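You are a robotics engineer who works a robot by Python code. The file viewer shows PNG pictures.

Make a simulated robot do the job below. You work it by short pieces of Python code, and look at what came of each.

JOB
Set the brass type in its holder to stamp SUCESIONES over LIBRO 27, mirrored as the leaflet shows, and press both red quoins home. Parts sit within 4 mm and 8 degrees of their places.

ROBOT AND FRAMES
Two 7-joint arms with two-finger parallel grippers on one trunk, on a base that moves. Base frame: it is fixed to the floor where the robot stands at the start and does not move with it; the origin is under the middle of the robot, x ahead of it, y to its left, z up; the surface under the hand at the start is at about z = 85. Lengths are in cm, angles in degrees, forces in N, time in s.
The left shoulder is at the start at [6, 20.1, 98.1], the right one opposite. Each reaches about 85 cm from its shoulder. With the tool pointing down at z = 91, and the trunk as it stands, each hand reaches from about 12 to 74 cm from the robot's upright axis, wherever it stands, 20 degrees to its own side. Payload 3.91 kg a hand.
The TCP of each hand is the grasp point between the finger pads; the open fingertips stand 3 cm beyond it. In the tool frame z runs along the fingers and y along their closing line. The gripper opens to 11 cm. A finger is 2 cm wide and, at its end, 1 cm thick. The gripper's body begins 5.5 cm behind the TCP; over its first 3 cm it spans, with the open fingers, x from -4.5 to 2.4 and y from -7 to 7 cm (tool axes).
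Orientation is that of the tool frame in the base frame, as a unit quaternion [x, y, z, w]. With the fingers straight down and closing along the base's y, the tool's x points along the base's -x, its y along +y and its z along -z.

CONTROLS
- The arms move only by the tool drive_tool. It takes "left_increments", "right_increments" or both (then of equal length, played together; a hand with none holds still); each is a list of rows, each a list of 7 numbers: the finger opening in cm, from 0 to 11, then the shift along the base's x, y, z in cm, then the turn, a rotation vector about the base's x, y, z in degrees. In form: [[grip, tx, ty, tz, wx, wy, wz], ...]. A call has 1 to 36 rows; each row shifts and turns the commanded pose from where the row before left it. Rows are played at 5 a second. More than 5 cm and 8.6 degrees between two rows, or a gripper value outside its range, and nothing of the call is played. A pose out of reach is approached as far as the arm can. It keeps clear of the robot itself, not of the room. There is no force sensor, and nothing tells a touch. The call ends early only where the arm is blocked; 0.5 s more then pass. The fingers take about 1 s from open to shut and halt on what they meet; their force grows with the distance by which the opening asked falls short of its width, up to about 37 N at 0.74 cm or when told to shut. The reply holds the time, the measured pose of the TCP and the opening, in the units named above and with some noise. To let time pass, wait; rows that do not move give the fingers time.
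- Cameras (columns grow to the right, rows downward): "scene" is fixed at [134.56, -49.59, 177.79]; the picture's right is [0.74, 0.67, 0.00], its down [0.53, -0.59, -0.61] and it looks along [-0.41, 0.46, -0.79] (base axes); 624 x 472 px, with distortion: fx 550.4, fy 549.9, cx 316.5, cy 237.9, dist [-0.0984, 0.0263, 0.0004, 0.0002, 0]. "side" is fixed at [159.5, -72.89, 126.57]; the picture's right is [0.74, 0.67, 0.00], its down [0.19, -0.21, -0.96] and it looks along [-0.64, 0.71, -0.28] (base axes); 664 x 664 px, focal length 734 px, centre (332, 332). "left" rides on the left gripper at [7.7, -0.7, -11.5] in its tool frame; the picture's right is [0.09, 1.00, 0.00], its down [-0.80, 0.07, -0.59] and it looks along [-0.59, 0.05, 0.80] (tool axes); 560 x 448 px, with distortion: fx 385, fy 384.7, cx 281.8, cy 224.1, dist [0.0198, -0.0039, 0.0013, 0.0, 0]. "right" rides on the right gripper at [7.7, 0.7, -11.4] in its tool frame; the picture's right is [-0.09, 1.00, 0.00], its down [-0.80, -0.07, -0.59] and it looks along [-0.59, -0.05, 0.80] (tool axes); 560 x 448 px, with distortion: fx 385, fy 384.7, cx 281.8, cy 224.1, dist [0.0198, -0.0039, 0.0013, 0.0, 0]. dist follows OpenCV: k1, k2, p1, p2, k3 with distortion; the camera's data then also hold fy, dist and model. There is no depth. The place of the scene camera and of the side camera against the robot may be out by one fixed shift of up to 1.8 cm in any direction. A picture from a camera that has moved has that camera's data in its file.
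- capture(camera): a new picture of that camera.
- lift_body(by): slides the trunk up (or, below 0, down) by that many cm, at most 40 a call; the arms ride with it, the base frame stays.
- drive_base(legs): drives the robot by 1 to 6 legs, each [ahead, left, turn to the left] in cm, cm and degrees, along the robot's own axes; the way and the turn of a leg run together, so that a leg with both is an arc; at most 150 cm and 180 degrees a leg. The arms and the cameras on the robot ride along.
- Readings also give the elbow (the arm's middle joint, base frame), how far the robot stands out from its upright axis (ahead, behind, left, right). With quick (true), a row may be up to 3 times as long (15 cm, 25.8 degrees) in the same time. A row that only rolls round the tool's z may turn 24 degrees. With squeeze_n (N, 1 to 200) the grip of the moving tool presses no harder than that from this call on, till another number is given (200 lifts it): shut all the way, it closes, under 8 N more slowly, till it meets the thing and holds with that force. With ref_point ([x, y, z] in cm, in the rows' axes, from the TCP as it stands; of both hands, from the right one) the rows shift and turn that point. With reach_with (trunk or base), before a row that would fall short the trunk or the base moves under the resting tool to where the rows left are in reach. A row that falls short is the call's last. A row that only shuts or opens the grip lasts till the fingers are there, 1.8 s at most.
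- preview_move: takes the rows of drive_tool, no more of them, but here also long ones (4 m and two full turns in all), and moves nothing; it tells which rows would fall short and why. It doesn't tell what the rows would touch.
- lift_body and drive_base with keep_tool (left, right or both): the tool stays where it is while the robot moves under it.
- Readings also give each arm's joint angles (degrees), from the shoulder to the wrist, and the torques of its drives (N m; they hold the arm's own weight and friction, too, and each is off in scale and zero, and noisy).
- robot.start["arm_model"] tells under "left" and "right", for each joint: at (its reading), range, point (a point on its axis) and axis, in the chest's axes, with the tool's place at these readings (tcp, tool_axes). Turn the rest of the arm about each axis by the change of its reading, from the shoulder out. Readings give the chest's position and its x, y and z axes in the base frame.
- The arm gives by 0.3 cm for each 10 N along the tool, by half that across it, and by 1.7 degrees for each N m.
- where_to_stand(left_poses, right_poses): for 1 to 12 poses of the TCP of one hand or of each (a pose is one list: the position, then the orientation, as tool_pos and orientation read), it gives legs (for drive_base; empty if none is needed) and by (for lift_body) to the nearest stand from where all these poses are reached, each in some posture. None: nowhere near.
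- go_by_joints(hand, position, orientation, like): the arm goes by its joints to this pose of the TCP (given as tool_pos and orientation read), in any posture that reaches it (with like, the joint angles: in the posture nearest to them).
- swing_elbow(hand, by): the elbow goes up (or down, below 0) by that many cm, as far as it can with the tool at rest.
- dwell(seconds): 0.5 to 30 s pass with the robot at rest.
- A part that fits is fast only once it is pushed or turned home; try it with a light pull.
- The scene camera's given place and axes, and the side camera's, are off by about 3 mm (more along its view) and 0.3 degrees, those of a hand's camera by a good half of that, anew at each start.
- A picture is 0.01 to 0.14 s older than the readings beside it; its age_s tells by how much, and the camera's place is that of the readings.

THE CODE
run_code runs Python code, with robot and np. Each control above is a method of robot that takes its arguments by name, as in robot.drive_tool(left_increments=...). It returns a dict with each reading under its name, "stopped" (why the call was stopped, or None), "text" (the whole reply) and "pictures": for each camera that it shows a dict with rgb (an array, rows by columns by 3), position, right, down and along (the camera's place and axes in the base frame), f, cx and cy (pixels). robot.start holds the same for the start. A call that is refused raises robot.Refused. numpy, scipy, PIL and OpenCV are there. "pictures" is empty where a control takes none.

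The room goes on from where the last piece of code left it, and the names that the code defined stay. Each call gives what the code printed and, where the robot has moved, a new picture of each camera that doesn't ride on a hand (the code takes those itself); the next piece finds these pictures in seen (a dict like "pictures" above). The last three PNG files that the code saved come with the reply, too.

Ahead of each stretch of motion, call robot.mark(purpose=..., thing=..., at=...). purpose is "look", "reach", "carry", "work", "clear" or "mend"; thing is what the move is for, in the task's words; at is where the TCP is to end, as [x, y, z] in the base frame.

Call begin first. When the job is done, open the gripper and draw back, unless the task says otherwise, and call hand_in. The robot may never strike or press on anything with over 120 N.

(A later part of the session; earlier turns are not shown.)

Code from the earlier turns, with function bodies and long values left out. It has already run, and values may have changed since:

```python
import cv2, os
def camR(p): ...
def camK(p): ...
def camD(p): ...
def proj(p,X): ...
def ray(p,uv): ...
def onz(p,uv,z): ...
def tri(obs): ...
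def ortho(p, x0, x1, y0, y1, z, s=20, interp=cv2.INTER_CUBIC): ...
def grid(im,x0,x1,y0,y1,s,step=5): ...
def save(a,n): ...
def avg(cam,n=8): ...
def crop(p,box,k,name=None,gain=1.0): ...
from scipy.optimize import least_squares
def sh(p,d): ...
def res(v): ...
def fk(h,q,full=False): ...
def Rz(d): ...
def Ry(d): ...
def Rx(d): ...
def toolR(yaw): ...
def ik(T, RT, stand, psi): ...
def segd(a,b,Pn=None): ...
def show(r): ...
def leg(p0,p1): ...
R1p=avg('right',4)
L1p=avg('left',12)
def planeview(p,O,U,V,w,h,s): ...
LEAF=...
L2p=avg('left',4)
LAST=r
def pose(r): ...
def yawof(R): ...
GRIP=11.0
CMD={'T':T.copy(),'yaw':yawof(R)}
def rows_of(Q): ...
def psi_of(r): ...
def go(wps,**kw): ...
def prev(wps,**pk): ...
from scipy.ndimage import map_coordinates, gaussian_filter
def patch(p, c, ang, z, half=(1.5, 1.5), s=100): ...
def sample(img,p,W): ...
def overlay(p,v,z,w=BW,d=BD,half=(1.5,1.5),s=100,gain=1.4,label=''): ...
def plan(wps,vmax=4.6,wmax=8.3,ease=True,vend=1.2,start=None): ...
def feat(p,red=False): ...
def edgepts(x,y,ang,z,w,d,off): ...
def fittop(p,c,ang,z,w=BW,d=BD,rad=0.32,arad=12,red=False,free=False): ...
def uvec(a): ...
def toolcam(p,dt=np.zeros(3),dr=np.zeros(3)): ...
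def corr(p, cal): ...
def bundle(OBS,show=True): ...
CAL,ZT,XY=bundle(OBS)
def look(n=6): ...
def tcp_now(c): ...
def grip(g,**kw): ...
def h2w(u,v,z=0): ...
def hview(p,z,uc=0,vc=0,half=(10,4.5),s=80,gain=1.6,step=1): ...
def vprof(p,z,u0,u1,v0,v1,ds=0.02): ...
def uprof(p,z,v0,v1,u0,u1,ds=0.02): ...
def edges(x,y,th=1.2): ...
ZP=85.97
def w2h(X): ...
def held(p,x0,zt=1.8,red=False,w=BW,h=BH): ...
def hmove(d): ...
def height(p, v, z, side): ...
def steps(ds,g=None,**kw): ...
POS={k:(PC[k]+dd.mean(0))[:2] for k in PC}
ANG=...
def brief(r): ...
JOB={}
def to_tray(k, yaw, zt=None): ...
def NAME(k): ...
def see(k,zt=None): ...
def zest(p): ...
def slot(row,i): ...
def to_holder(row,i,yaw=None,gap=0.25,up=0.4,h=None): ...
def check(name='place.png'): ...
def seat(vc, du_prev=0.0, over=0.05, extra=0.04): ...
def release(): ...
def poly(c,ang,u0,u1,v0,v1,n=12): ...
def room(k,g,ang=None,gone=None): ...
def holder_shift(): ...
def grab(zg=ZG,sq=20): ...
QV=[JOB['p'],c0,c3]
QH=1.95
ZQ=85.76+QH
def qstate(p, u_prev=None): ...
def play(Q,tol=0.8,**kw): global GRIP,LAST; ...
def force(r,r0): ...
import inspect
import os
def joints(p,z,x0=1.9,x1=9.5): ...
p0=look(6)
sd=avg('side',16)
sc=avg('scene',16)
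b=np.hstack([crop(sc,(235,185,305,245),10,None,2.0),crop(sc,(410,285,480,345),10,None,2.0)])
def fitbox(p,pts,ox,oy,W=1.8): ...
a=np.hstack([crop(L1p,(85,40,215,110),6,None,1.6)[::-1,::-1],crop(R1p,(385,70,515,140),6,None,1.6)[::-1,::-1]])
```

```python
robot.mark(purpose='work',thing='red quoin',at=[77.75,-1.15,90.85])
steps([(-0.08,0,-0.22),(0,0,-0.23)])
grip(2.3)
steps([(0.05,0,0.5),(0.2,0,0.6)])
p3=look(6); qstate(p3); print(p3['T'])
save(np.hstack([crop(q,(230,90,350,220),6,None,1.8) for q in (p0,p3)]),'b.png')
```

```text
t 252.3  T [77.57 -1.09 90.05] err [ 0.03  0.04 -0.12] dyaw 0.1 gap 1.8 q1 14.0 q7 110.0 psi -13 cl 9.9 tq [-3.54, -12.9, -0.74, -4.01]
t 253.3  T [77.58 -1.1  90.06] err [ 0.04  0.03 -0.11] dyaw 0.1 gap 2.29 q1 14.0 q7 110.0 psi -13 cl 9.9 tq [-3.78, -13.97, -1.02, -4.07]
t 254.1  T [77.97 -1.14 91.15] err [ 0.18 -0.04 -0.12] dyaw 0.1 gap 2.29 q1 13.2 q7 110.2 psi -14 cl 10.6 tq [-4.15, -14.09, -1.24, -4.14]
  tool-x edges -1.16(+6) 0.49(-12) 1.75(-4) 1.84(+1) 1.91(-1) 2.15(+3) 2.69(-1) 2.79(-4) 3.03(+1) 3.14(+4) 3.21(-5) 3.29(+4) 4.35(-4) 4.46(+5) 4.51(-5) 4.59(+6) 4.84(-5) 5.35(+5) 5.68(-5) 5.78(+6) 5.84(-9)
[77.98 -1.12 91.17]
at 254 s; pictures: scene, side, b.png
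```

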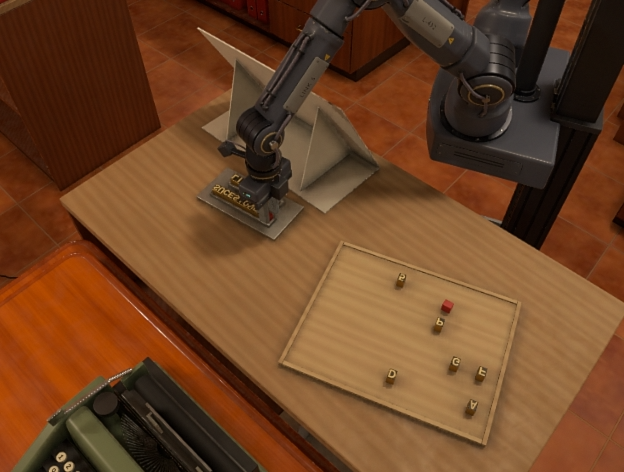

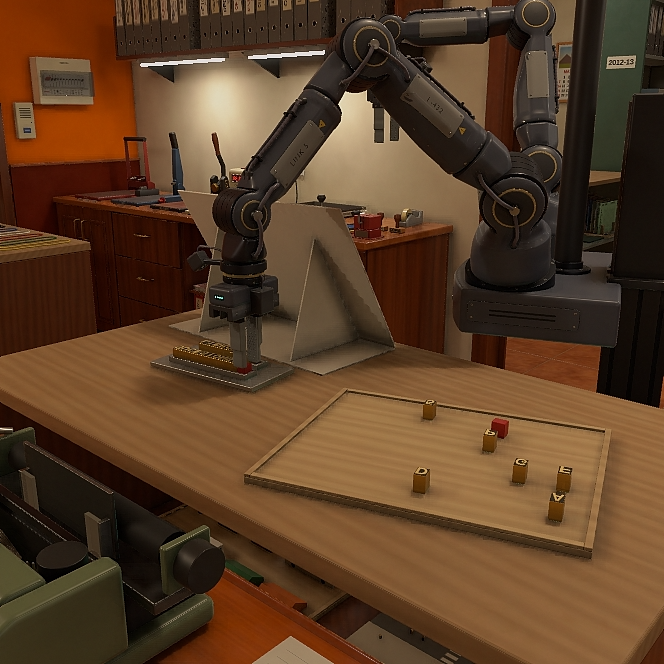

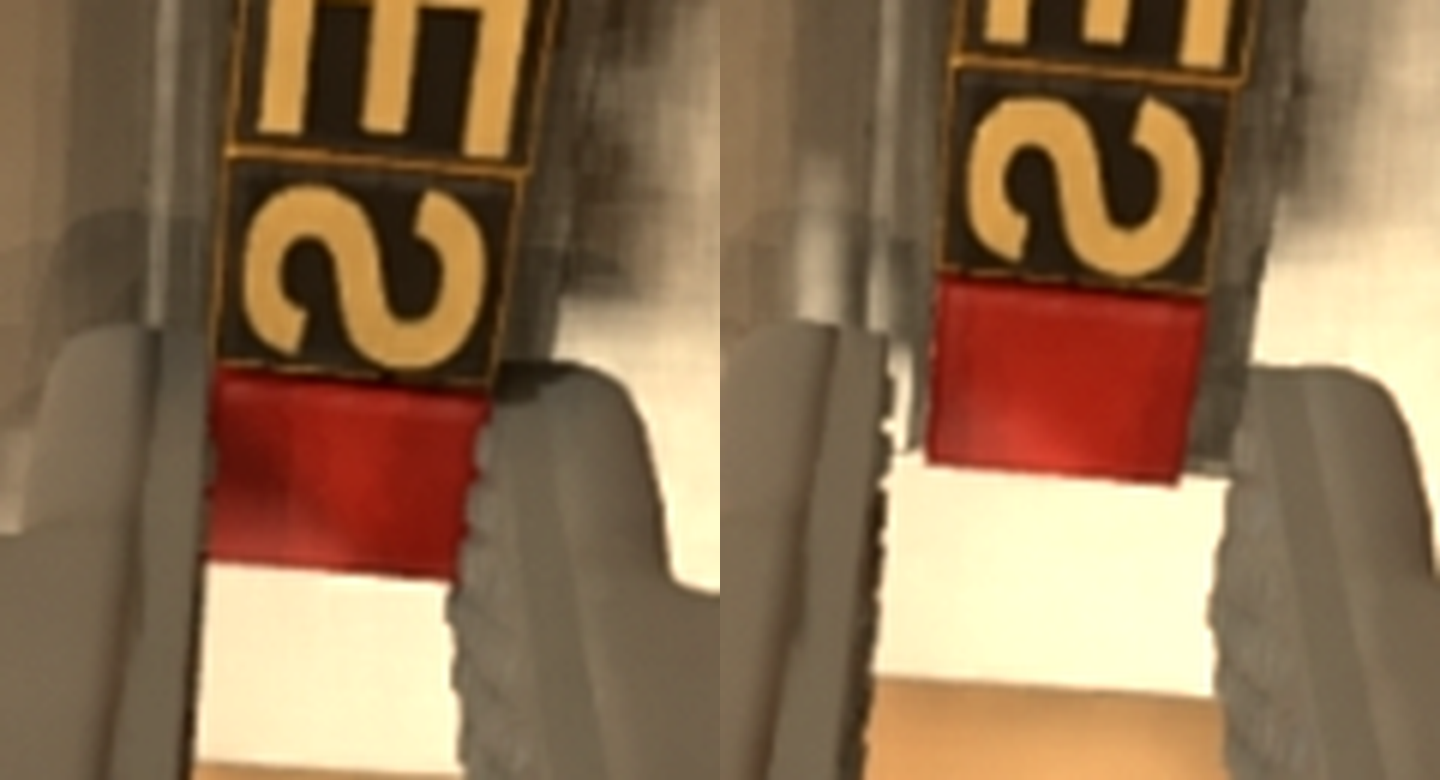

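```python
grip(0.0,squeeze_n=20); R2q=LAST
steps([(0,0,-0.3),(0,0,-0.4),(0,0,-0.6),(0,0,-0.7),(0,0,-0.55),(0,0,0),(0,0,0),(0,0,0)],tol=3)
p4=look(6); qstate(p4); print(p4['T'],force(LAST,R2q))
sd=avg('side',8)
save(np.hstack([crop(p4,(230,90,350,220),6,None,1.8),crop(sd,(215,325,285,403),10,None,2.0)]),'b.png')
```

```text
t 255.5  T [77.93 -1.12 91.2 ] err [ 0.14 -0.02 -0.07] dyaw -0.0 gap 0.03 q1 13.1 q7 110.1 psi -13 cl 10.6 tq [-3.94, -13.96, -1.18, -4.12]
t 257.2  T [77.89 -1.2  91.03] err [ 0.1  -0.1   2.31] dyaw 0.1 gap 0.03 q1 14.2 q7 109.4 psi -14 cl 10.4 tq [1.45, 5.92, 2.72, 3.08]
  tool-x edges 1.43(-2) 1.70(-2) 1.76(+1) 2.07(+2) 2.60(-2) 2.75(-4) 2.97(+1) 3.10(+6) 3.14(-5) 3.25(+5) 3.46(-1) 4.34(-4) 4.43(+5) 4.48(-5) 4.56(+7) 4.81(-7) 5.32(+6) 5.66(-5) 5.76(+7) 5.81(-8)
[77.83 -1.06 91.13] [ -4.91  -7.63 -54.38]
at 257 s; pictures: scene, side, b.png
```

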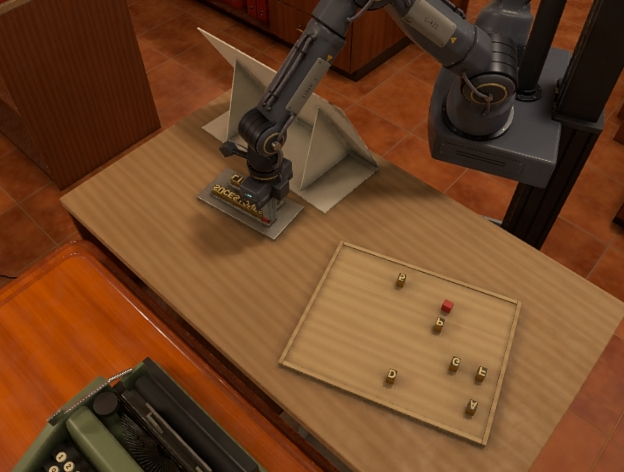

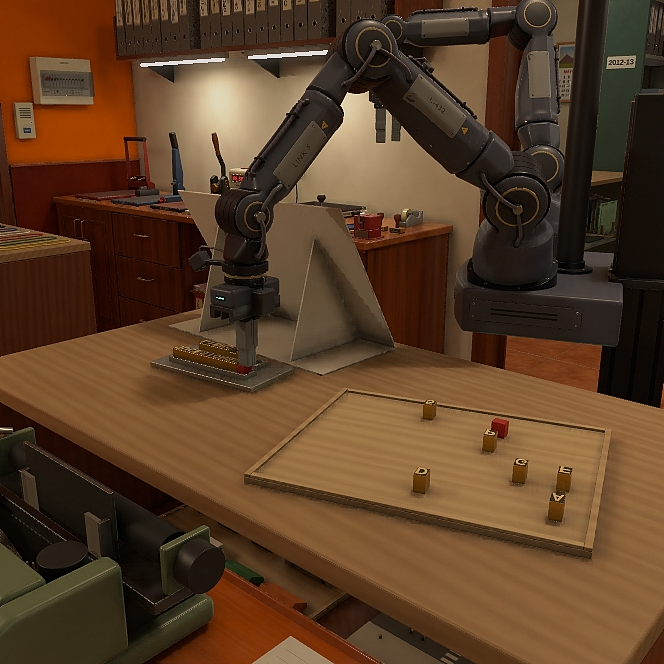

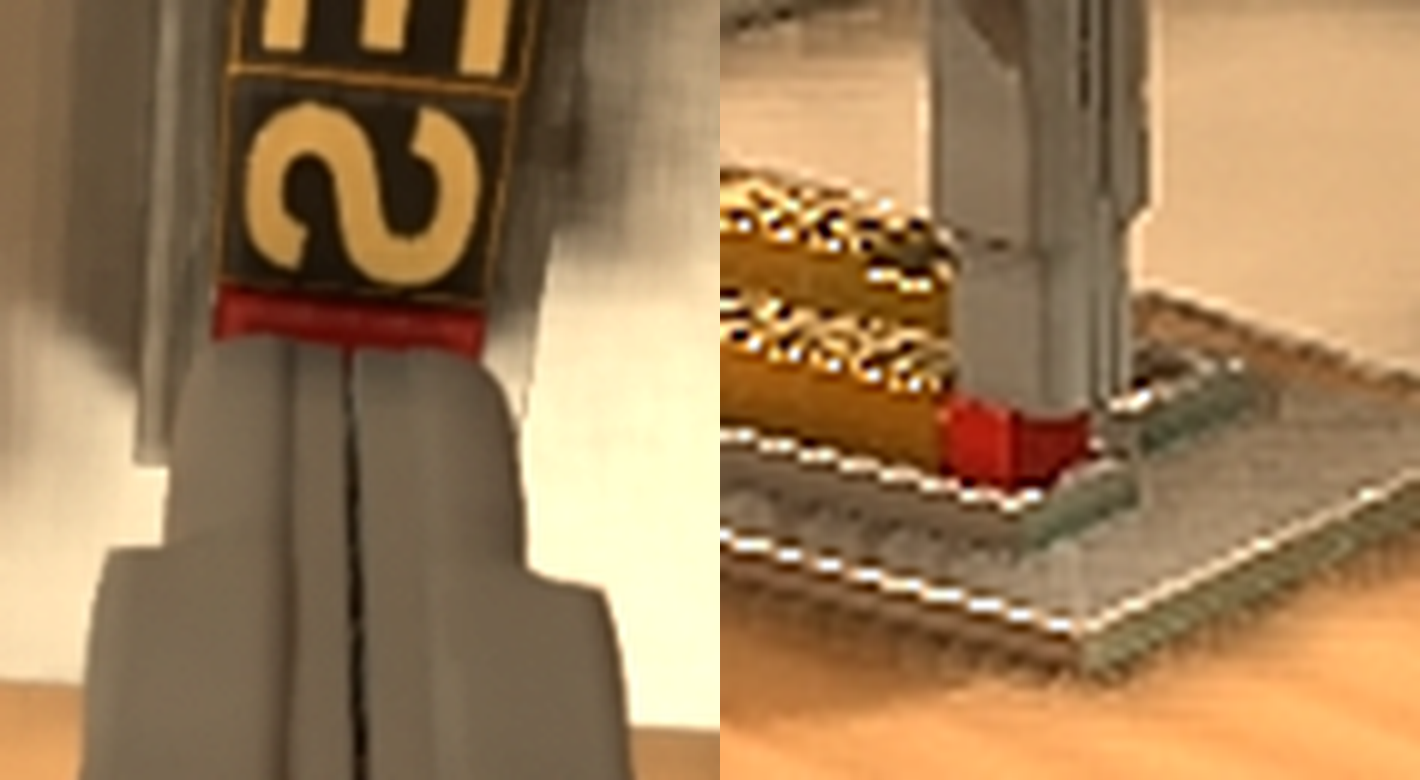

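```python
robot.mark(purpose='work',thing='red quoin',at=[77.8,-1.1,90.9])
steps([(0,0,0.9),(0,0,1.0),(0,0,0.7)],tol=3)
grip(2.4)
steps([(-0.08,0,-0.45),(0,0,-0.4)])
grip(0.0,squeeze_n=1.5); R3q=LAST
p5=look(6); qstate(p5); print(p5['T'])
steps([(0,0,0.2),(0,0,0.2)])
p6=look(6); qstate(p6); print(p6['T'],force(LAST,R3q))
save(np.hstack([crop(q,(230,90,350,220),6,None,1.8) for q in (p5,p6)]),'b.png')
```

```text
t 258.3  T [77.79 -1.16 91.33] err [-0.   -0.06  0.01] dyaw 0.1 gap 0.03 q1 12.9 q7 110.2 psi -14 cl 10.6 tq [-3.21, -14.18, -1.05, -3.85]
t 259.0  T [77.84 -1.15 91.3 ] err [ 0.05 -0.05 -0.02] dyaw 0.1 gap 2.4 q1 12.9 q7 110.1 psi -14 cl 10.5 tq [-3.66, -13.43, -0.82, -4.2]
t 259.8  T [77.8  -1.1  90.47] err [0.09 0.01 0.  ] dyaw 0.1 gap 2.4 q1 13.7 q7 109.7 psi -14 cl 10.2 tq [-3.81, -13.64, -0.89, -3.75]
t 261.6  T [77.82 -1.11 90.47] err [ 0.11 -0.    0.  ] dyaw -0.0 gap 1.75 q1 13.9 q7 109.5 psi -13 cl 10.2 tq [-3.64, -13.78, -1.18, -4.45]
  tool-x edges -0.05(-11) 1.31(-3) 1.42(+2) 1.47(-3) 1.76(+1) 1.87(+1) 2.26(-2) 2.34(-2) 2.41(-2) 2.64(+1) 2.78(+6) 2.84(-4) 2.94(+2) 4.08(-2) 4.18(+5) 4.22(-5) 4.31(+4) 4.57(-4) 5.11(+4) 5.46(-3) 5.57(+6) 5.63(-6)
[77.83 -1.03 90.56]
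t 262.6  T [77.78 -1.34 91.06] err [ 0.07 -0.23  0.19] dyaw -0.0 gap 1.78 q1 13.5 q7 109.8 psi -12 cl 10.6 tq [-3.81, -13.82, -0.79, -4.41]
  tool-x edges -1.41(+6) -0.02(-10) 1.18(+1) 1.30(-2) 1.67(-2) 1.96(+1) 2.10(+1) 2.53(-2) 2.82(+1) 2.96(+5) 3.00(-5) 3.11(+2) 4.31(+5) 4.35(-7) 4.44(+2) 4.69(-2) 5.22(+3) 5.55(-2) 5.65(+7) 5.71(-9)
[77.72 -1.26 90.91] [-0.41  0.46  0.15]
at 263 s; pictures: scene, side, b.png
```

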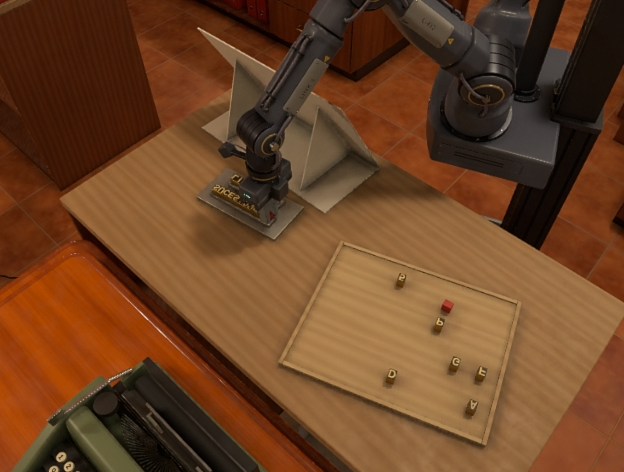

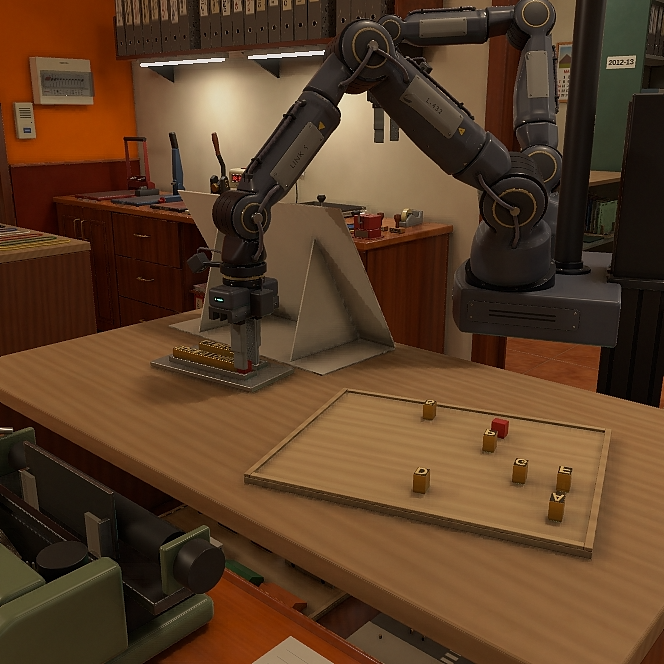

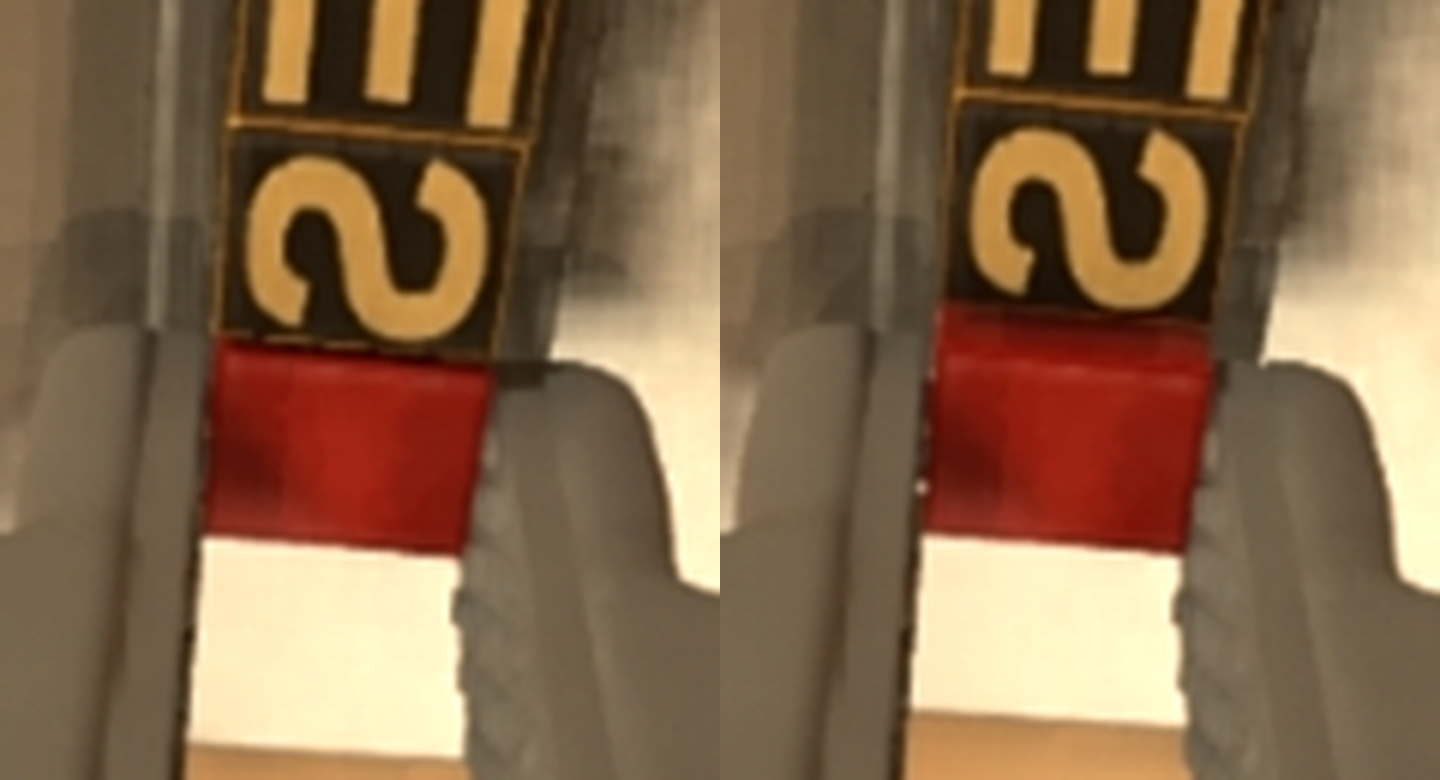

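```python
def undist(p,uv):
    return cv2.undistortPoints(np.asarray(uv,np.float64).reshape(-1,1,2),camK(p),camD(p)).reshape(-1,2)
def samp(img,uv): return map_coordinates(img,[uv[...,1],uv[...,0]],order=3,mode='nearest')
def fitquad(p,C):
    lum=p['rgb']@np.array([.3,.59,.11]); C=np.array(C,float); lines=[]
    for it in range(2):
        lines=[]
        for i in range(4):
            a,b=C[i],C[(i+1)%4]; t=(b-a)/np.linalg.norm(b-a); n=np.array([-t[1],t[0]])
            if n@(C.mean(0)-a)>0: n=-n
            pts=[]
            for s in np.linspace(.12,.88,40):
                o=np.arange(-2.5,2.5,.05); pr=samp(lum,a+s*(b-a)+o[:,None]*n); g=np.gradient(pr); k=g.argmax(); w=np.clip(g-.5*g[k],0,None); pts.append(a+s*(b-a)+(w@o/w.sum())*n)
            pts=np.array(pts); m=pts.mean(0); d=np.linalg.svd(pts-m)[2][0]; lines.append(np.cross(np.r_[m,1],np.r_[m+d,1]))
        C=np.array([(lambda x:x[:2]/x[2])(np.cross(lines[i-1],lines[i])) for i in range(4)])
    return C
outs=[]
for p_,box,off,C in [(L1p,(85,40,215,110),0,[(92,57),(748,103),(678,346),(53,297)]),(R1p,(385,70,515,140),780,[(790,120),(1483,45),(1540,300),(885,378)])]:
    C=np.array(C,float)-[off,0]; C=np.c_[box[2]-(C[:,0]+.5)/6-.5,box[3]-(C[:,1]+.5)/6-.5]
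    C=fitquad(p_,C); print(C)
    Hm=cv2.getPerspectiveTransform(np.float32([[1,-1],[-1,-1],[-1,1],[1,1]]),np.float32(C))
    a_,b_=np.meshgrid(np.linspace(1.05,-1.05,1400),np.linspace(-1.05,1.05,560)); uv=cv2.perspectiveTransform(np.stack([a_,b_],-1).astype(np.float32),Hm)
    im=np.stack([samp(p_['rgb'][...,c].astype(float),uv) for c in range(3)],-1); outs.append(np.clip(im*1.7,0,255).astype(np.uint8))
    red=np.clip((im[...,0]-1.9*im[...,1]),0,None)
    for m in (b_<0,b_>0):
        w=red*m*(a_>.4)*(a_<.8); w=np.clip(w-.3*w.max(),0,None); print(' red centre',(w*a_).sum()/w.sum(),(w*b_).sum()/w.sum())
    lum=im@np.array([.3,.59,.11])
    for bc in(-.39,.39):
        pr=lum[(abs(b_[:,0]-bc)<.08)].mean(0); print(' ',edges(a_[0]*12,pr,.3))
save(np.vstack(outs),'a.png')
print('plate', edges(*uprof(p3,ZP,-3,-1.5,8,13),2.0), edges(*vprof(p3,ZP,3,5,-8,8),2.0))
```

```text
[[199.93 100.12]
 [ 89.6   92.37]
 [101.64  51.71]
 [206.07  59.51]]
 red centre 0.6379174960685841 -0.41569420052328915
 red centre 0.5095842931150386 0.4143085422591595
  11.99(-3) 9.21(-1) 8.91(+0) 8.58(-2) 8.24(+0) 7.09(-0) 6.72(+2) 6.32(-0) 5.63(-2) 5.15(+1) 4.37(+1) 4.00(-2) 3.67(+2) 3.40(-1) 3.05(-0) 2.76(+1) 2.46(-1) 2.14(+1) 1.82(-2) 1.30(+2) 0.82(-2) 0.25(+3) -0.17(-3) -0.76(+1) -1.29(-1) -1.65(+0) -2.17(-1) -2.53(+1) -3.29(+2) -3.67(-2) -4.04(+0) -4.36(-1) -4.80(+2) -5.16(-2) -5.49(+1) -5.86(-2) -6.33(+2) -6.71(-2) -7.08(+2) -7.47(-1) -7.87(+0) -8.18(-1) -8.61(+1) -8.91(-1) -9.17(+1) -12.02(+3)
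  12.00(-3) 7.58(-0) 7.05(-1) 5.47(-1) 5.00(+1) 4.45(-1) 4.01(+0) 3.56(+1) 3.18(-1) 2.67(-1) 2.17(-0) 0.71(+2) 0.30(-1) -0.20(+2) -0.55(-2) -1.01(+1) -1.40(-1) -1.80(+1) -2.16(-2) -2.51(+2) -2.89(-1) -3.32(+2) -3.70(-2) -4.35(+3) -4.76(-3) -5.16(+1) -5.43(-1) -6.29(+3) -6.67(-2) -7.10(+2) -7.42(-1) -7.71(+1) -11.63(-1) -12.01(+4)
[[513.71 119.85]
 [396.86 132.52]
 [387.57  89.02]
 [497.49  75.98]]
 red centre 0.6360002064923175 -0.4165105398066183
 red centre 0.5064257382910183 0.41425275028828573
  12.00(-3) 9.22(-1) 8.91(+0) 8.57(-2) 8.18(+0) 7.12(-0) 6.71(+2) 6.35(-1) 5.98(+1) 5.57(-1) 5.12(+1) 4.36(+1) 3.98(-1) 3.67(+1) 3.22(-0) 2.76(+1) 2.47(-1) 2.15(+1) 1.76(-1) 1.32(+1) 0.77(-2) 0.27(+2) -0.21(-2) -0.87(+2) -1.29(-1) -1.69(+0) -2.03(-1) -2.55(+1) -3.27(+2) -3.67(-2) -4.08(+0) -4.37(-1) -4.80(+2) -5.18(-1) -5.51(+1) -5.88(-2) -6.33(+2) -6.73(-2) -7.12(+1) -7.43(-1) -7.80(+0) -8.15(-1) -8.60(+1) -9.16(+1) -12.00(+3)
  12.00(-3) 7.65(-0) 7.06(-1) 5.45(-1) 5.01(+1) 4.36(-1) 3.56(+2) 3.05(-1) 2.70(-1) 2.04(-0) 0.67(+1) 0.23(-1) -0.23(+1) -0.63(-1) -1.04(+1) -1.45(-1) -1.82(+1) -2.18(-2) -2.54(+2) -2.89(-1) -3.31(+2) -3.79(-2) -4.34(+3) -4.81(-3) -5.20(+1) -5.45(-1) -6.29(+3) -6.72(-2) -7.12(+1) -7.44(-0) -7.76(+0) -12.01(+3)
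plate 8.88(+16) 10.89(-10) -5.47(+4) -5.37(+5) -5.26(-4) -3.73(+6) -3.60(-5) -3.20(+3) -3.13(-4) -2.98(+8) -2.69(-4) -2.29(+5) -1.99(-4) -1.57(+4) -1.28(-11) -1.15(+4) -1.07(-2) 0.73(-3) 1.14(+10) 1.28(-6) 1.48(-4) 2.18(-3) 2.32(+5) 2.63(-6) 3.79(+5) 4.08(-7) 4.20(+3) 5.46(-7)
at 263 s; pictures: a.png
```

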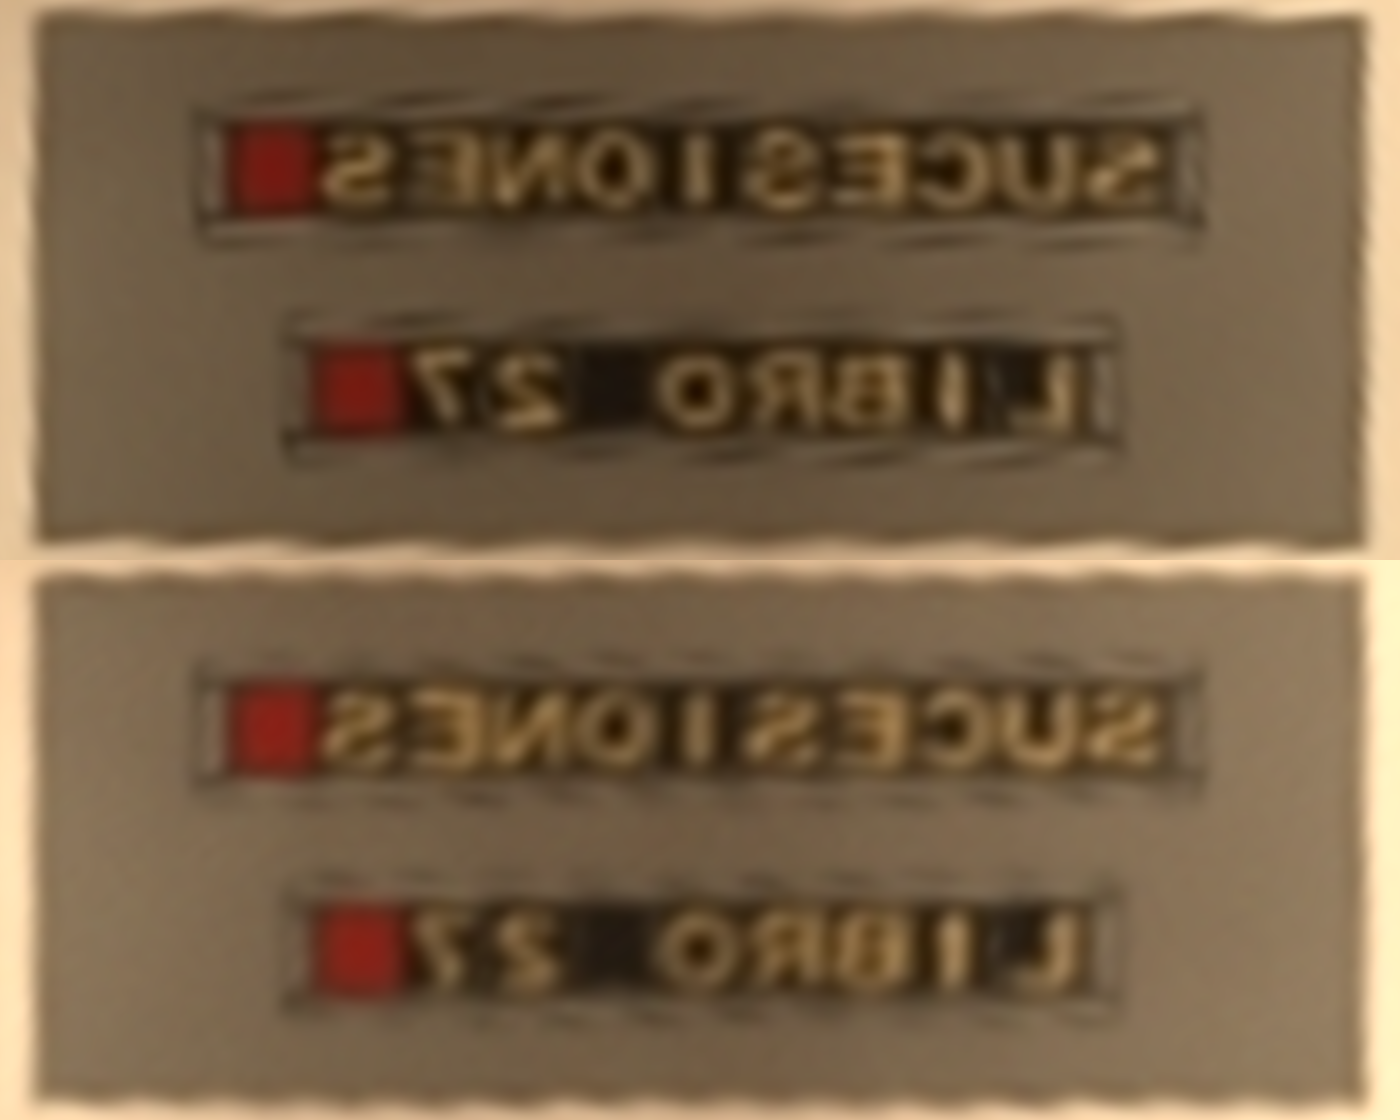

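```python
def rowsgo(ds,**kw):
    # (du,dv,dz,grip) rows in the holder's axes, played in one call
    Q=[np.r_[CMD['T'],CMD['yaw'],GRIP]]
    for d in ds:
        q=Q[-1].copy(); q[:3]+=hmove(d[:3]); q[4]=d[3]; Q.append(q)
    return play(np.array(Q),**kw)
robot.mark(purpose='work',thing='red quoin',at=[77.8,-1.1,91.05])
rowsgo([(-0.05,0,-0.22,0),(0,0,-0.22,0)])
rowsgo([(0,0,0,2.4),(0.03,0,0.45,2.4),(0.1,0,0.47,2.4)])
p7=look(6); qstate(p7); print(p7['T'])
save(np.hstack([crop(q,(230,90,350,220),6,None,1.8) for q in (p3,p7)]),'b.png')
```

```text
t 263.3  T [77.67 -1.21 90.55] err [ 0.01 -0.1   0.12] dyaw -0.0 gap 1.78 q1 13.8 q7 109.6 psi -13 cl 10.3 tq [-3.07, -13.05, -0.6, -3.61]
t 264.6  T [77.8  -1.04 91.26] err [ 0.01  0.06 -0.09] dyaw -0.0 gap 2.42 q1 13.1 q7 109.9 psi -14 cl 10.5 tq [-4.24, -13.63, -1.12, -3.9]
  tool-x edges -1.11(+6) 0.58(-14) 0.67(+1) 1.83(-2) 1.95(-1) 2.12(+4) 2.89(-5) 3.06(+1) 3.17(+5) 3.24(-5) 3.32(+9) 4.38(-7) 4.47(+6) 4.53(-6) 4.60(+9) 4.85(-9) 5.36(+9) 5.70(-10) 5.79(+6) 5.85(-7)
[77.93 -1.14 91.35]
at 265 s; pictures: scene, side, b.png
```

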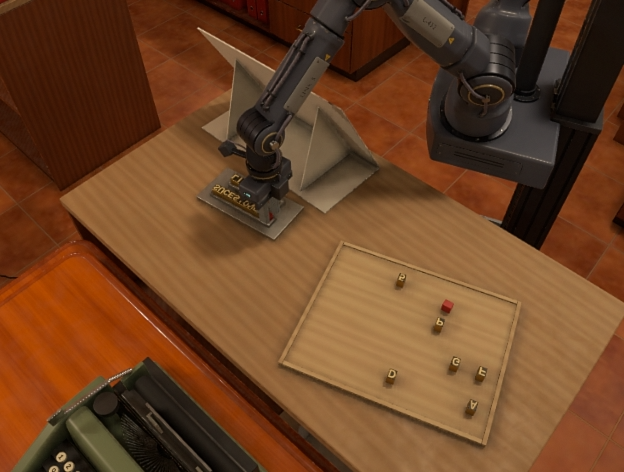

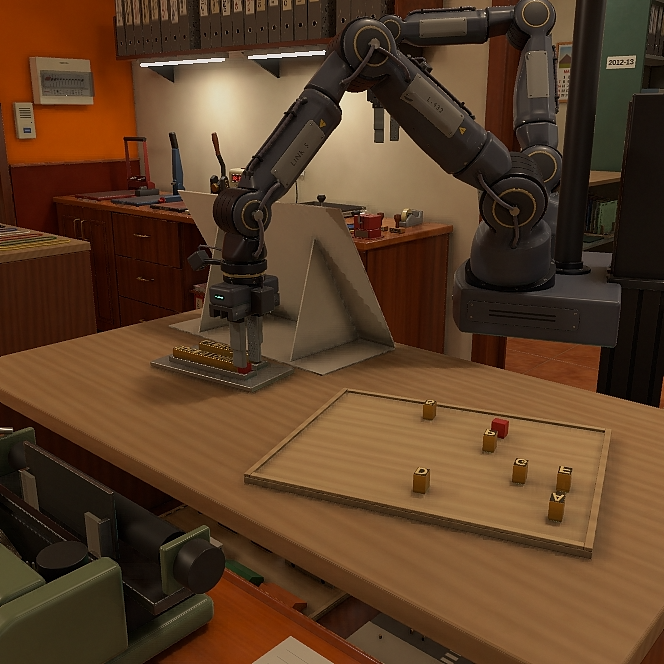

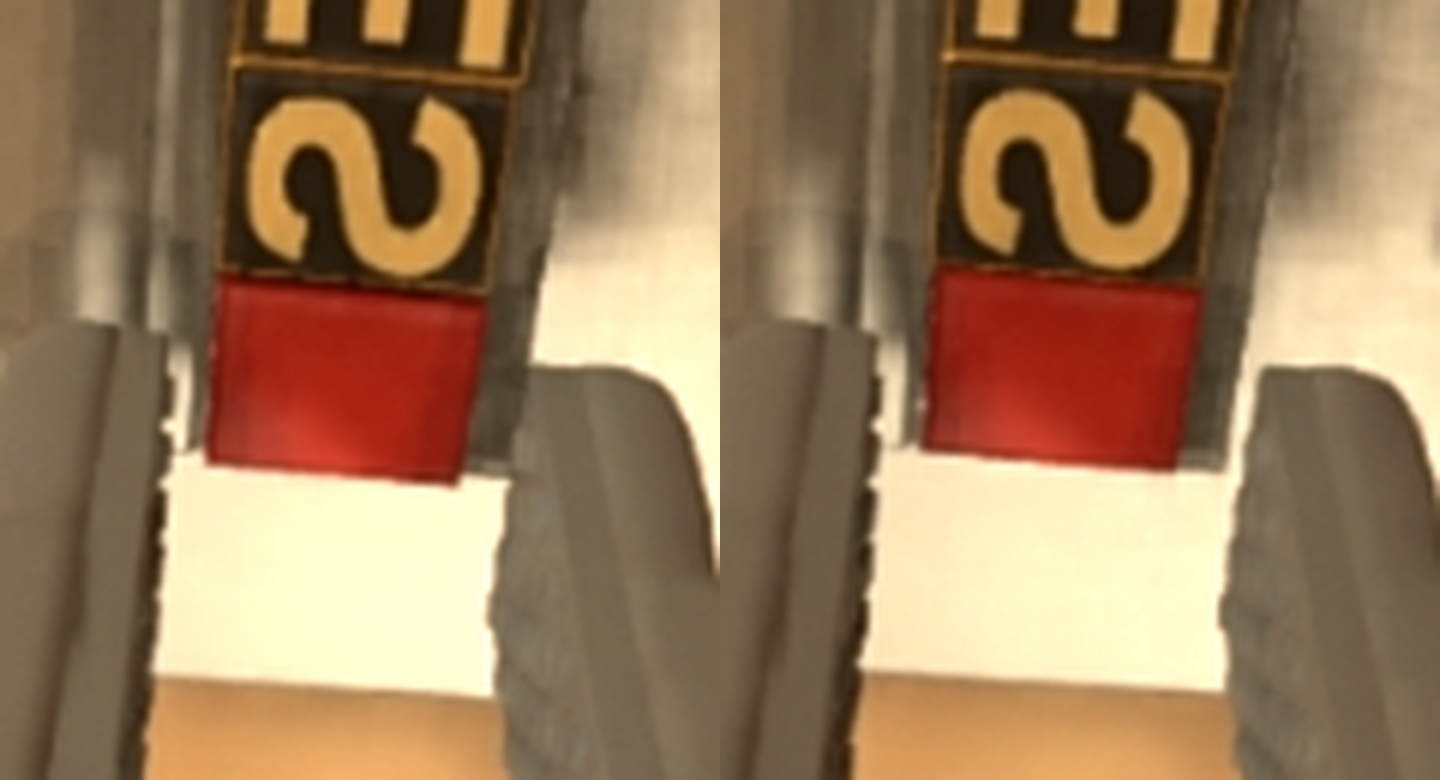

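```python
grip(0.0,squeeze_n=20); R2q=LAST
steps([(0,0,-0.3),(0,0,-0.5),(0,0,-0.7),(0,0,-0.6),(0,0,0),(0,0,0)],tol=3)
p8=look(4); print(p8['T'],force(LAST,R2q))
robot.mark(purpose='clear',thing='red quoin',at=[77.8,-1.1,91.6])
steps([(0,0,1.0),(0,0,1.35)],tol=3)
ANG['Q2']=277; print(POS['Q2'])
to_tray('Q2',277,zt=ZQ)
```

```text
t 266.0  T [77.76 -1.01 91.22] err [-0.03  0.09 -0.13] dyaw -0.0 gap 0.01 q1 12.7 q7 110.1 psi -14 cl 10.4 tq [-3.95, -13.41, -1.36, -3.56]
t 267.3  T [77.95 -1.11 91.08] err [ 0.16 -0.01  1.83] dyaw -0.0 gap 0.01 q1 13.6 q7 109.4 psi -13 cl 10.4 tq [-0.65, 0.77, 2.22, 1.7]
[77.84 -1.01 91.08] [ -4.48  -4.36 -38.78]
t 268.2  T [77.74 -1.26 91.67] err [-0.05 -0.16  0.07] dyaw 0.1 gap 0.01 q1 12.3 q7 110.3 psi -14 cl 10.8 tq [-3.61, -13.84, -1.02, -3.83]
[118.2    6.15]
t 271.4  T [118.25   5.14  93.3 ] err [-0.02 -0.46  0.  ] dyaw -0.1 gap 2.79 q1 78.5 q7 -38.7 psi -12 cl 27.6 tq [0.54, -12.92, -1.27, -3.51]
see Q2 [118.1    6.16 277.65] q 0.67 moved [-0.1   0.01] dang 0.6
at 271 s; pictures: scene, side, pick.png
```

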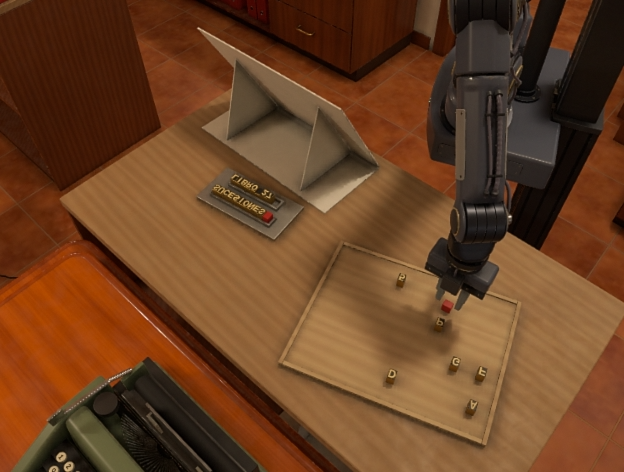

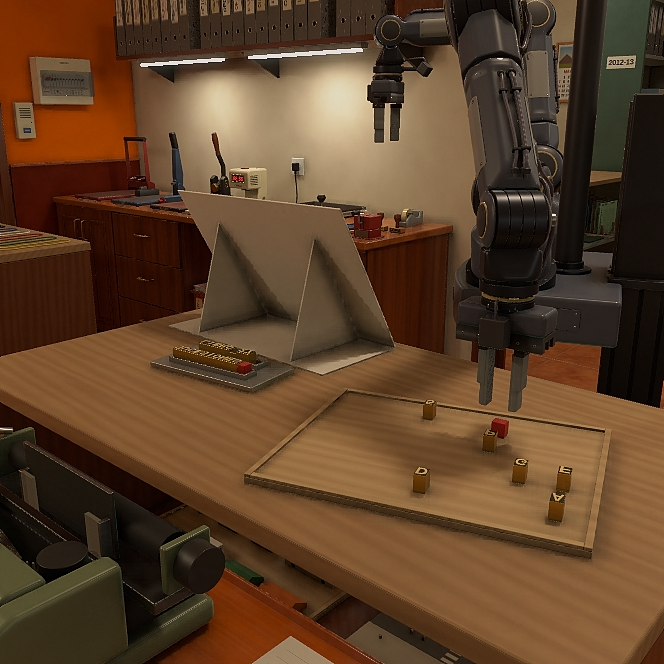

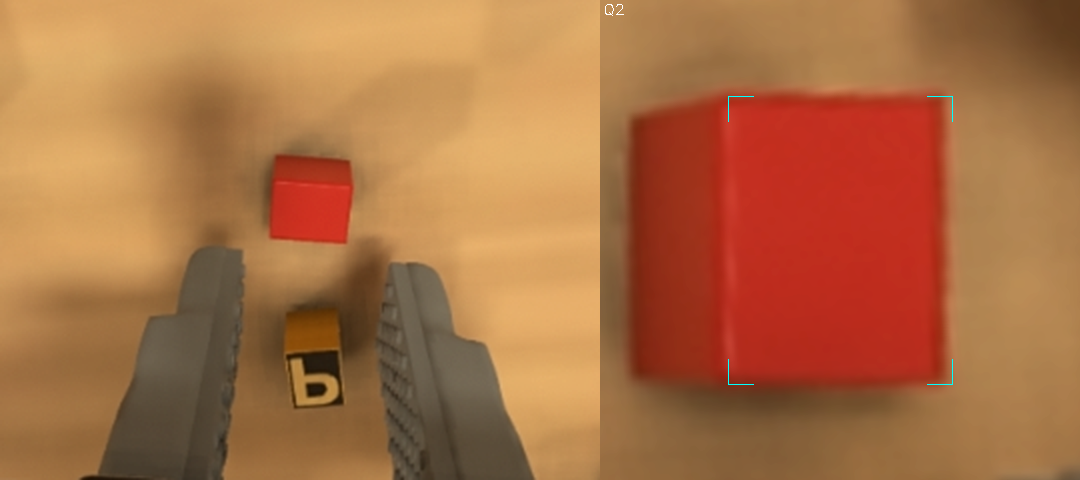

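```python
print(JOB['p']['T'],CMD)
q=look(8); print(q['T']); v,f=fittop(q,POS['Q2'],277,ZQ,rad=.384,arad=12,red=True); print(v,f)
save(crop(q,(240,85,340,235),6,None,1.6),'a.png')
sd=avg('side',16); sc=avg('scene',16)
save(np.hstack([crop(sd,(200,335,280,395),9,None,2.0),crop(sc,(225,180,305,240),9,None,2.0)]),'b.png')
```

```text
[118.34   5.34  93.23] {'T': array([118.27,   5.6 ,  93.3 ]), 'yaw': np.float64(277.0)}
[118.34   5.34  93.23]
[118.1    6.16 277.92] 0.681341196666616
at 271 s; pictures: a.png, b.png
```

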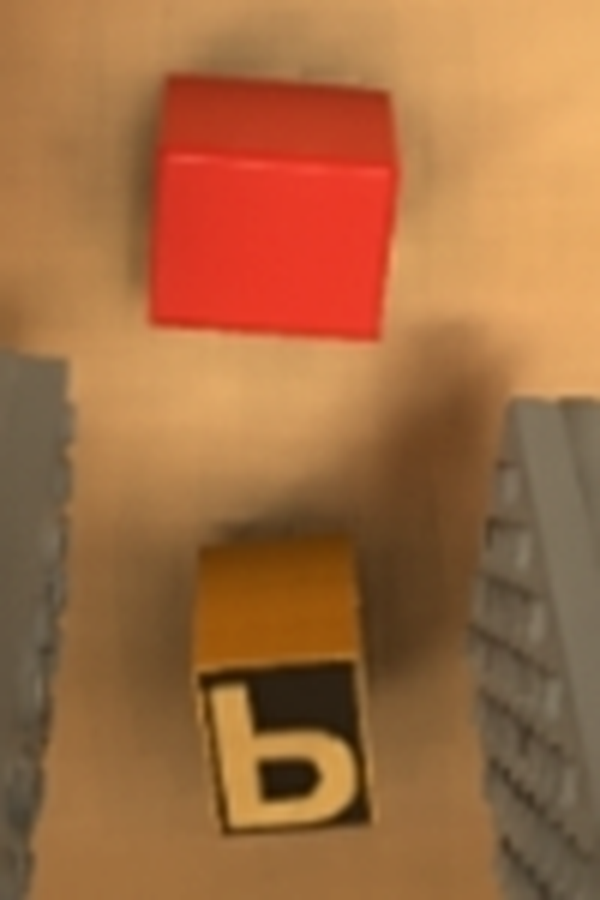

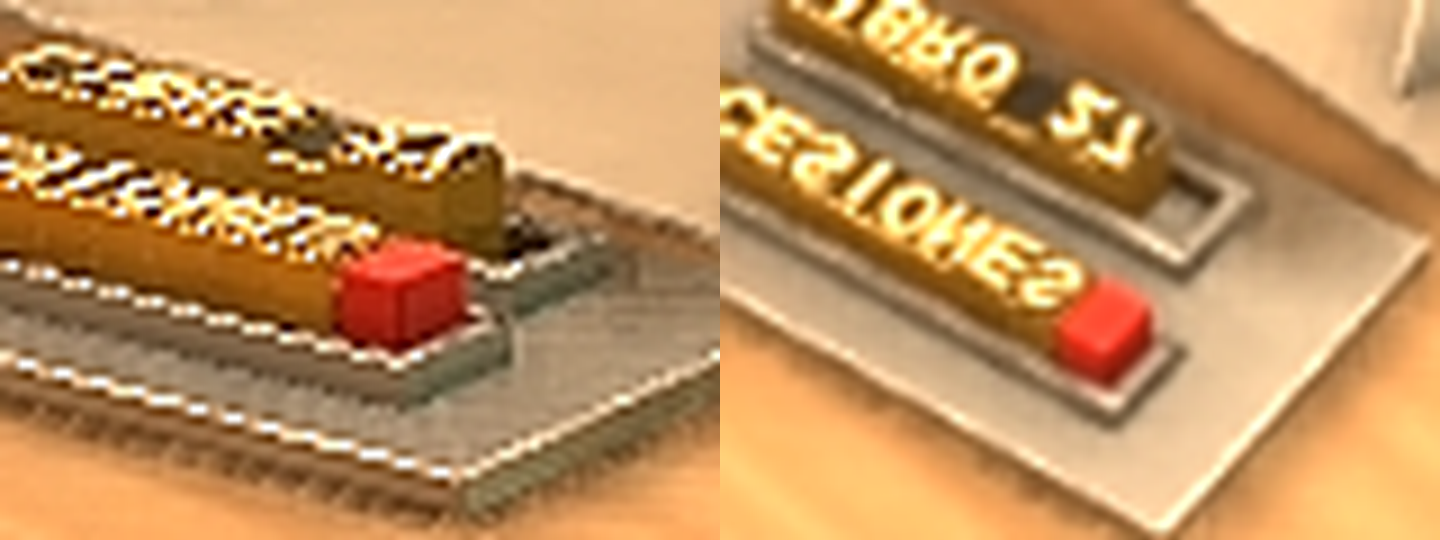

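```python
fitbox(q,[(166,74),(390,92),(160,151),(399,168),(149,323),(381,340)],240,85)
tc=toolcam(q,CAL[:3],CAL[3:]); uv=(np.array([(199,549),(354,539),(193,668),(361,657),(221,838),(378,827)],float)+.5)/6-.5+[240,85]
def f_(x):
    cx,cy,z,a,L,H=x; W=1.4
    C=np.array([[L/2,-W/2,H],[L/2,W/2,H],[L/2,-W/2,0],[L/2,W/2,0],[-L/2,-W/2,0],[-L/2,W/2,0]])@Rz(a).T+[cx,cy,z]
    return (proj(tc,C)-uv).ravel()
o=least_squares(f_,[-4,0,5.3,0,1.8,2.0]); print('P',o.x,o.fun)
grab(zg=2.4,sq=37)
to_holder(1,8,gap=0.08,up=0.45,h=QH); qstate(JOB['pp'])
```

```text
[ 0.89 -0.09  5.48 -0.7   1.37  1.71] [ 0.02  0.08 -0.08 -0.06 -0.16 -0.1   0.21  0.1   0.14  0.03 -0.15 -0.04]
P [ -3.41   0.45   5.04 -10.98   1.78   2.01] [ 0.1   0.33 -0.07 -0.32  0.34  0.26  0.15 -0.33 -0.38  0.21 -0.16 -0.14]
t 272.5  T [118.04   5.69  89.82] err [-0.08 -0.07 -0.26] dyaw 0.1 gap 2.79 q1 80.2 q7 -40.6 psi -13 cl 26.9 tq [0.71, -14.03, -1.08, -3.35]
t 273.2  T [118.09   5.65  89.86] err [-0.03 -0.11 -0.22] dyaw 0.1 gap 1.67 q1 80.2 q7 -40.5 psi -13 cl 26.9 tq [0.41, -13.6, -0.91, -3.21]
grabbed: top at tool z 2.24 gap 1.67
in hand [ 0.44  0.01 -0.04] 0.62
t 276.6  T [75.8   3.14 91.27] err [ 0.06 -0.08 -0.17] dyaw 0.1 gap 1.67 q1 7.1 q7 116.3 psi -11 cl 7.9 tq [-3.34, -13.29, -0.56, -3.82]
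held [ 0.47 -0.    0.43] q 0.53; foot at [ 5.63  2.2  87.25]; slot 5.54 2.31; z by both 87.16; yaw 7.80
 rails -3.77(+3) -3.66(-8) -3.54(+8) -1.91(-10) -1.76(+5) -1.66(-2) -0.29(+2) 0.86(+7) 1.01(-4) 1.23(-2) 1.36(+3) 1.44(-4) 1.60(+4) 1.83(-3) 2.94(+8) 3.22(-8) 3.32(+3)
 along -2.315 -9.41(-5) 0.54(+3) 0.64(+11) 0.72(-10) 0.84(+7) 1.13(-7) 1.81(+6) 2.10(-8) 2.19(+8) 2.27(-8) 2.37(+14) 2.68(-16) 3.38(+6) 3.66(-11) 3.74(+6) 3.82(-9) 3.92(+12) 4.28(-7) 5.11(-4) 5.28(+7) 5.37(-8) 5.61(+3) 6.74(-5) 6.87(-4) 6.97(+5) 8.47(+11) 10.21(-6)
 along 2.315 -9.84(-21) 0.16(+8) 0.26(+10) 0.55(-10) 0.64(+3) 0.71(-8) 2.12(+4) 2.21(+5) 2.28(-5) 2.52(+4) 3.20(+3) 3.56(-6) 3.74(+6) 3.83(-5) 4.29(+3) 7.70(+15) 10.19(-10)
  tool-x edges -0.21(-13) -0.12(+1) 1.13(-1) 1.21(+2) 1.83(-2) 1.94(+1) 3.09(+4) 3.14(-4) 4.40(+4) 4.45(-6) 4.51(+2) 4.56(-2) 5.74(+4) 5.79(-2)
at 277 s; pictures: scene, side, place.png
```

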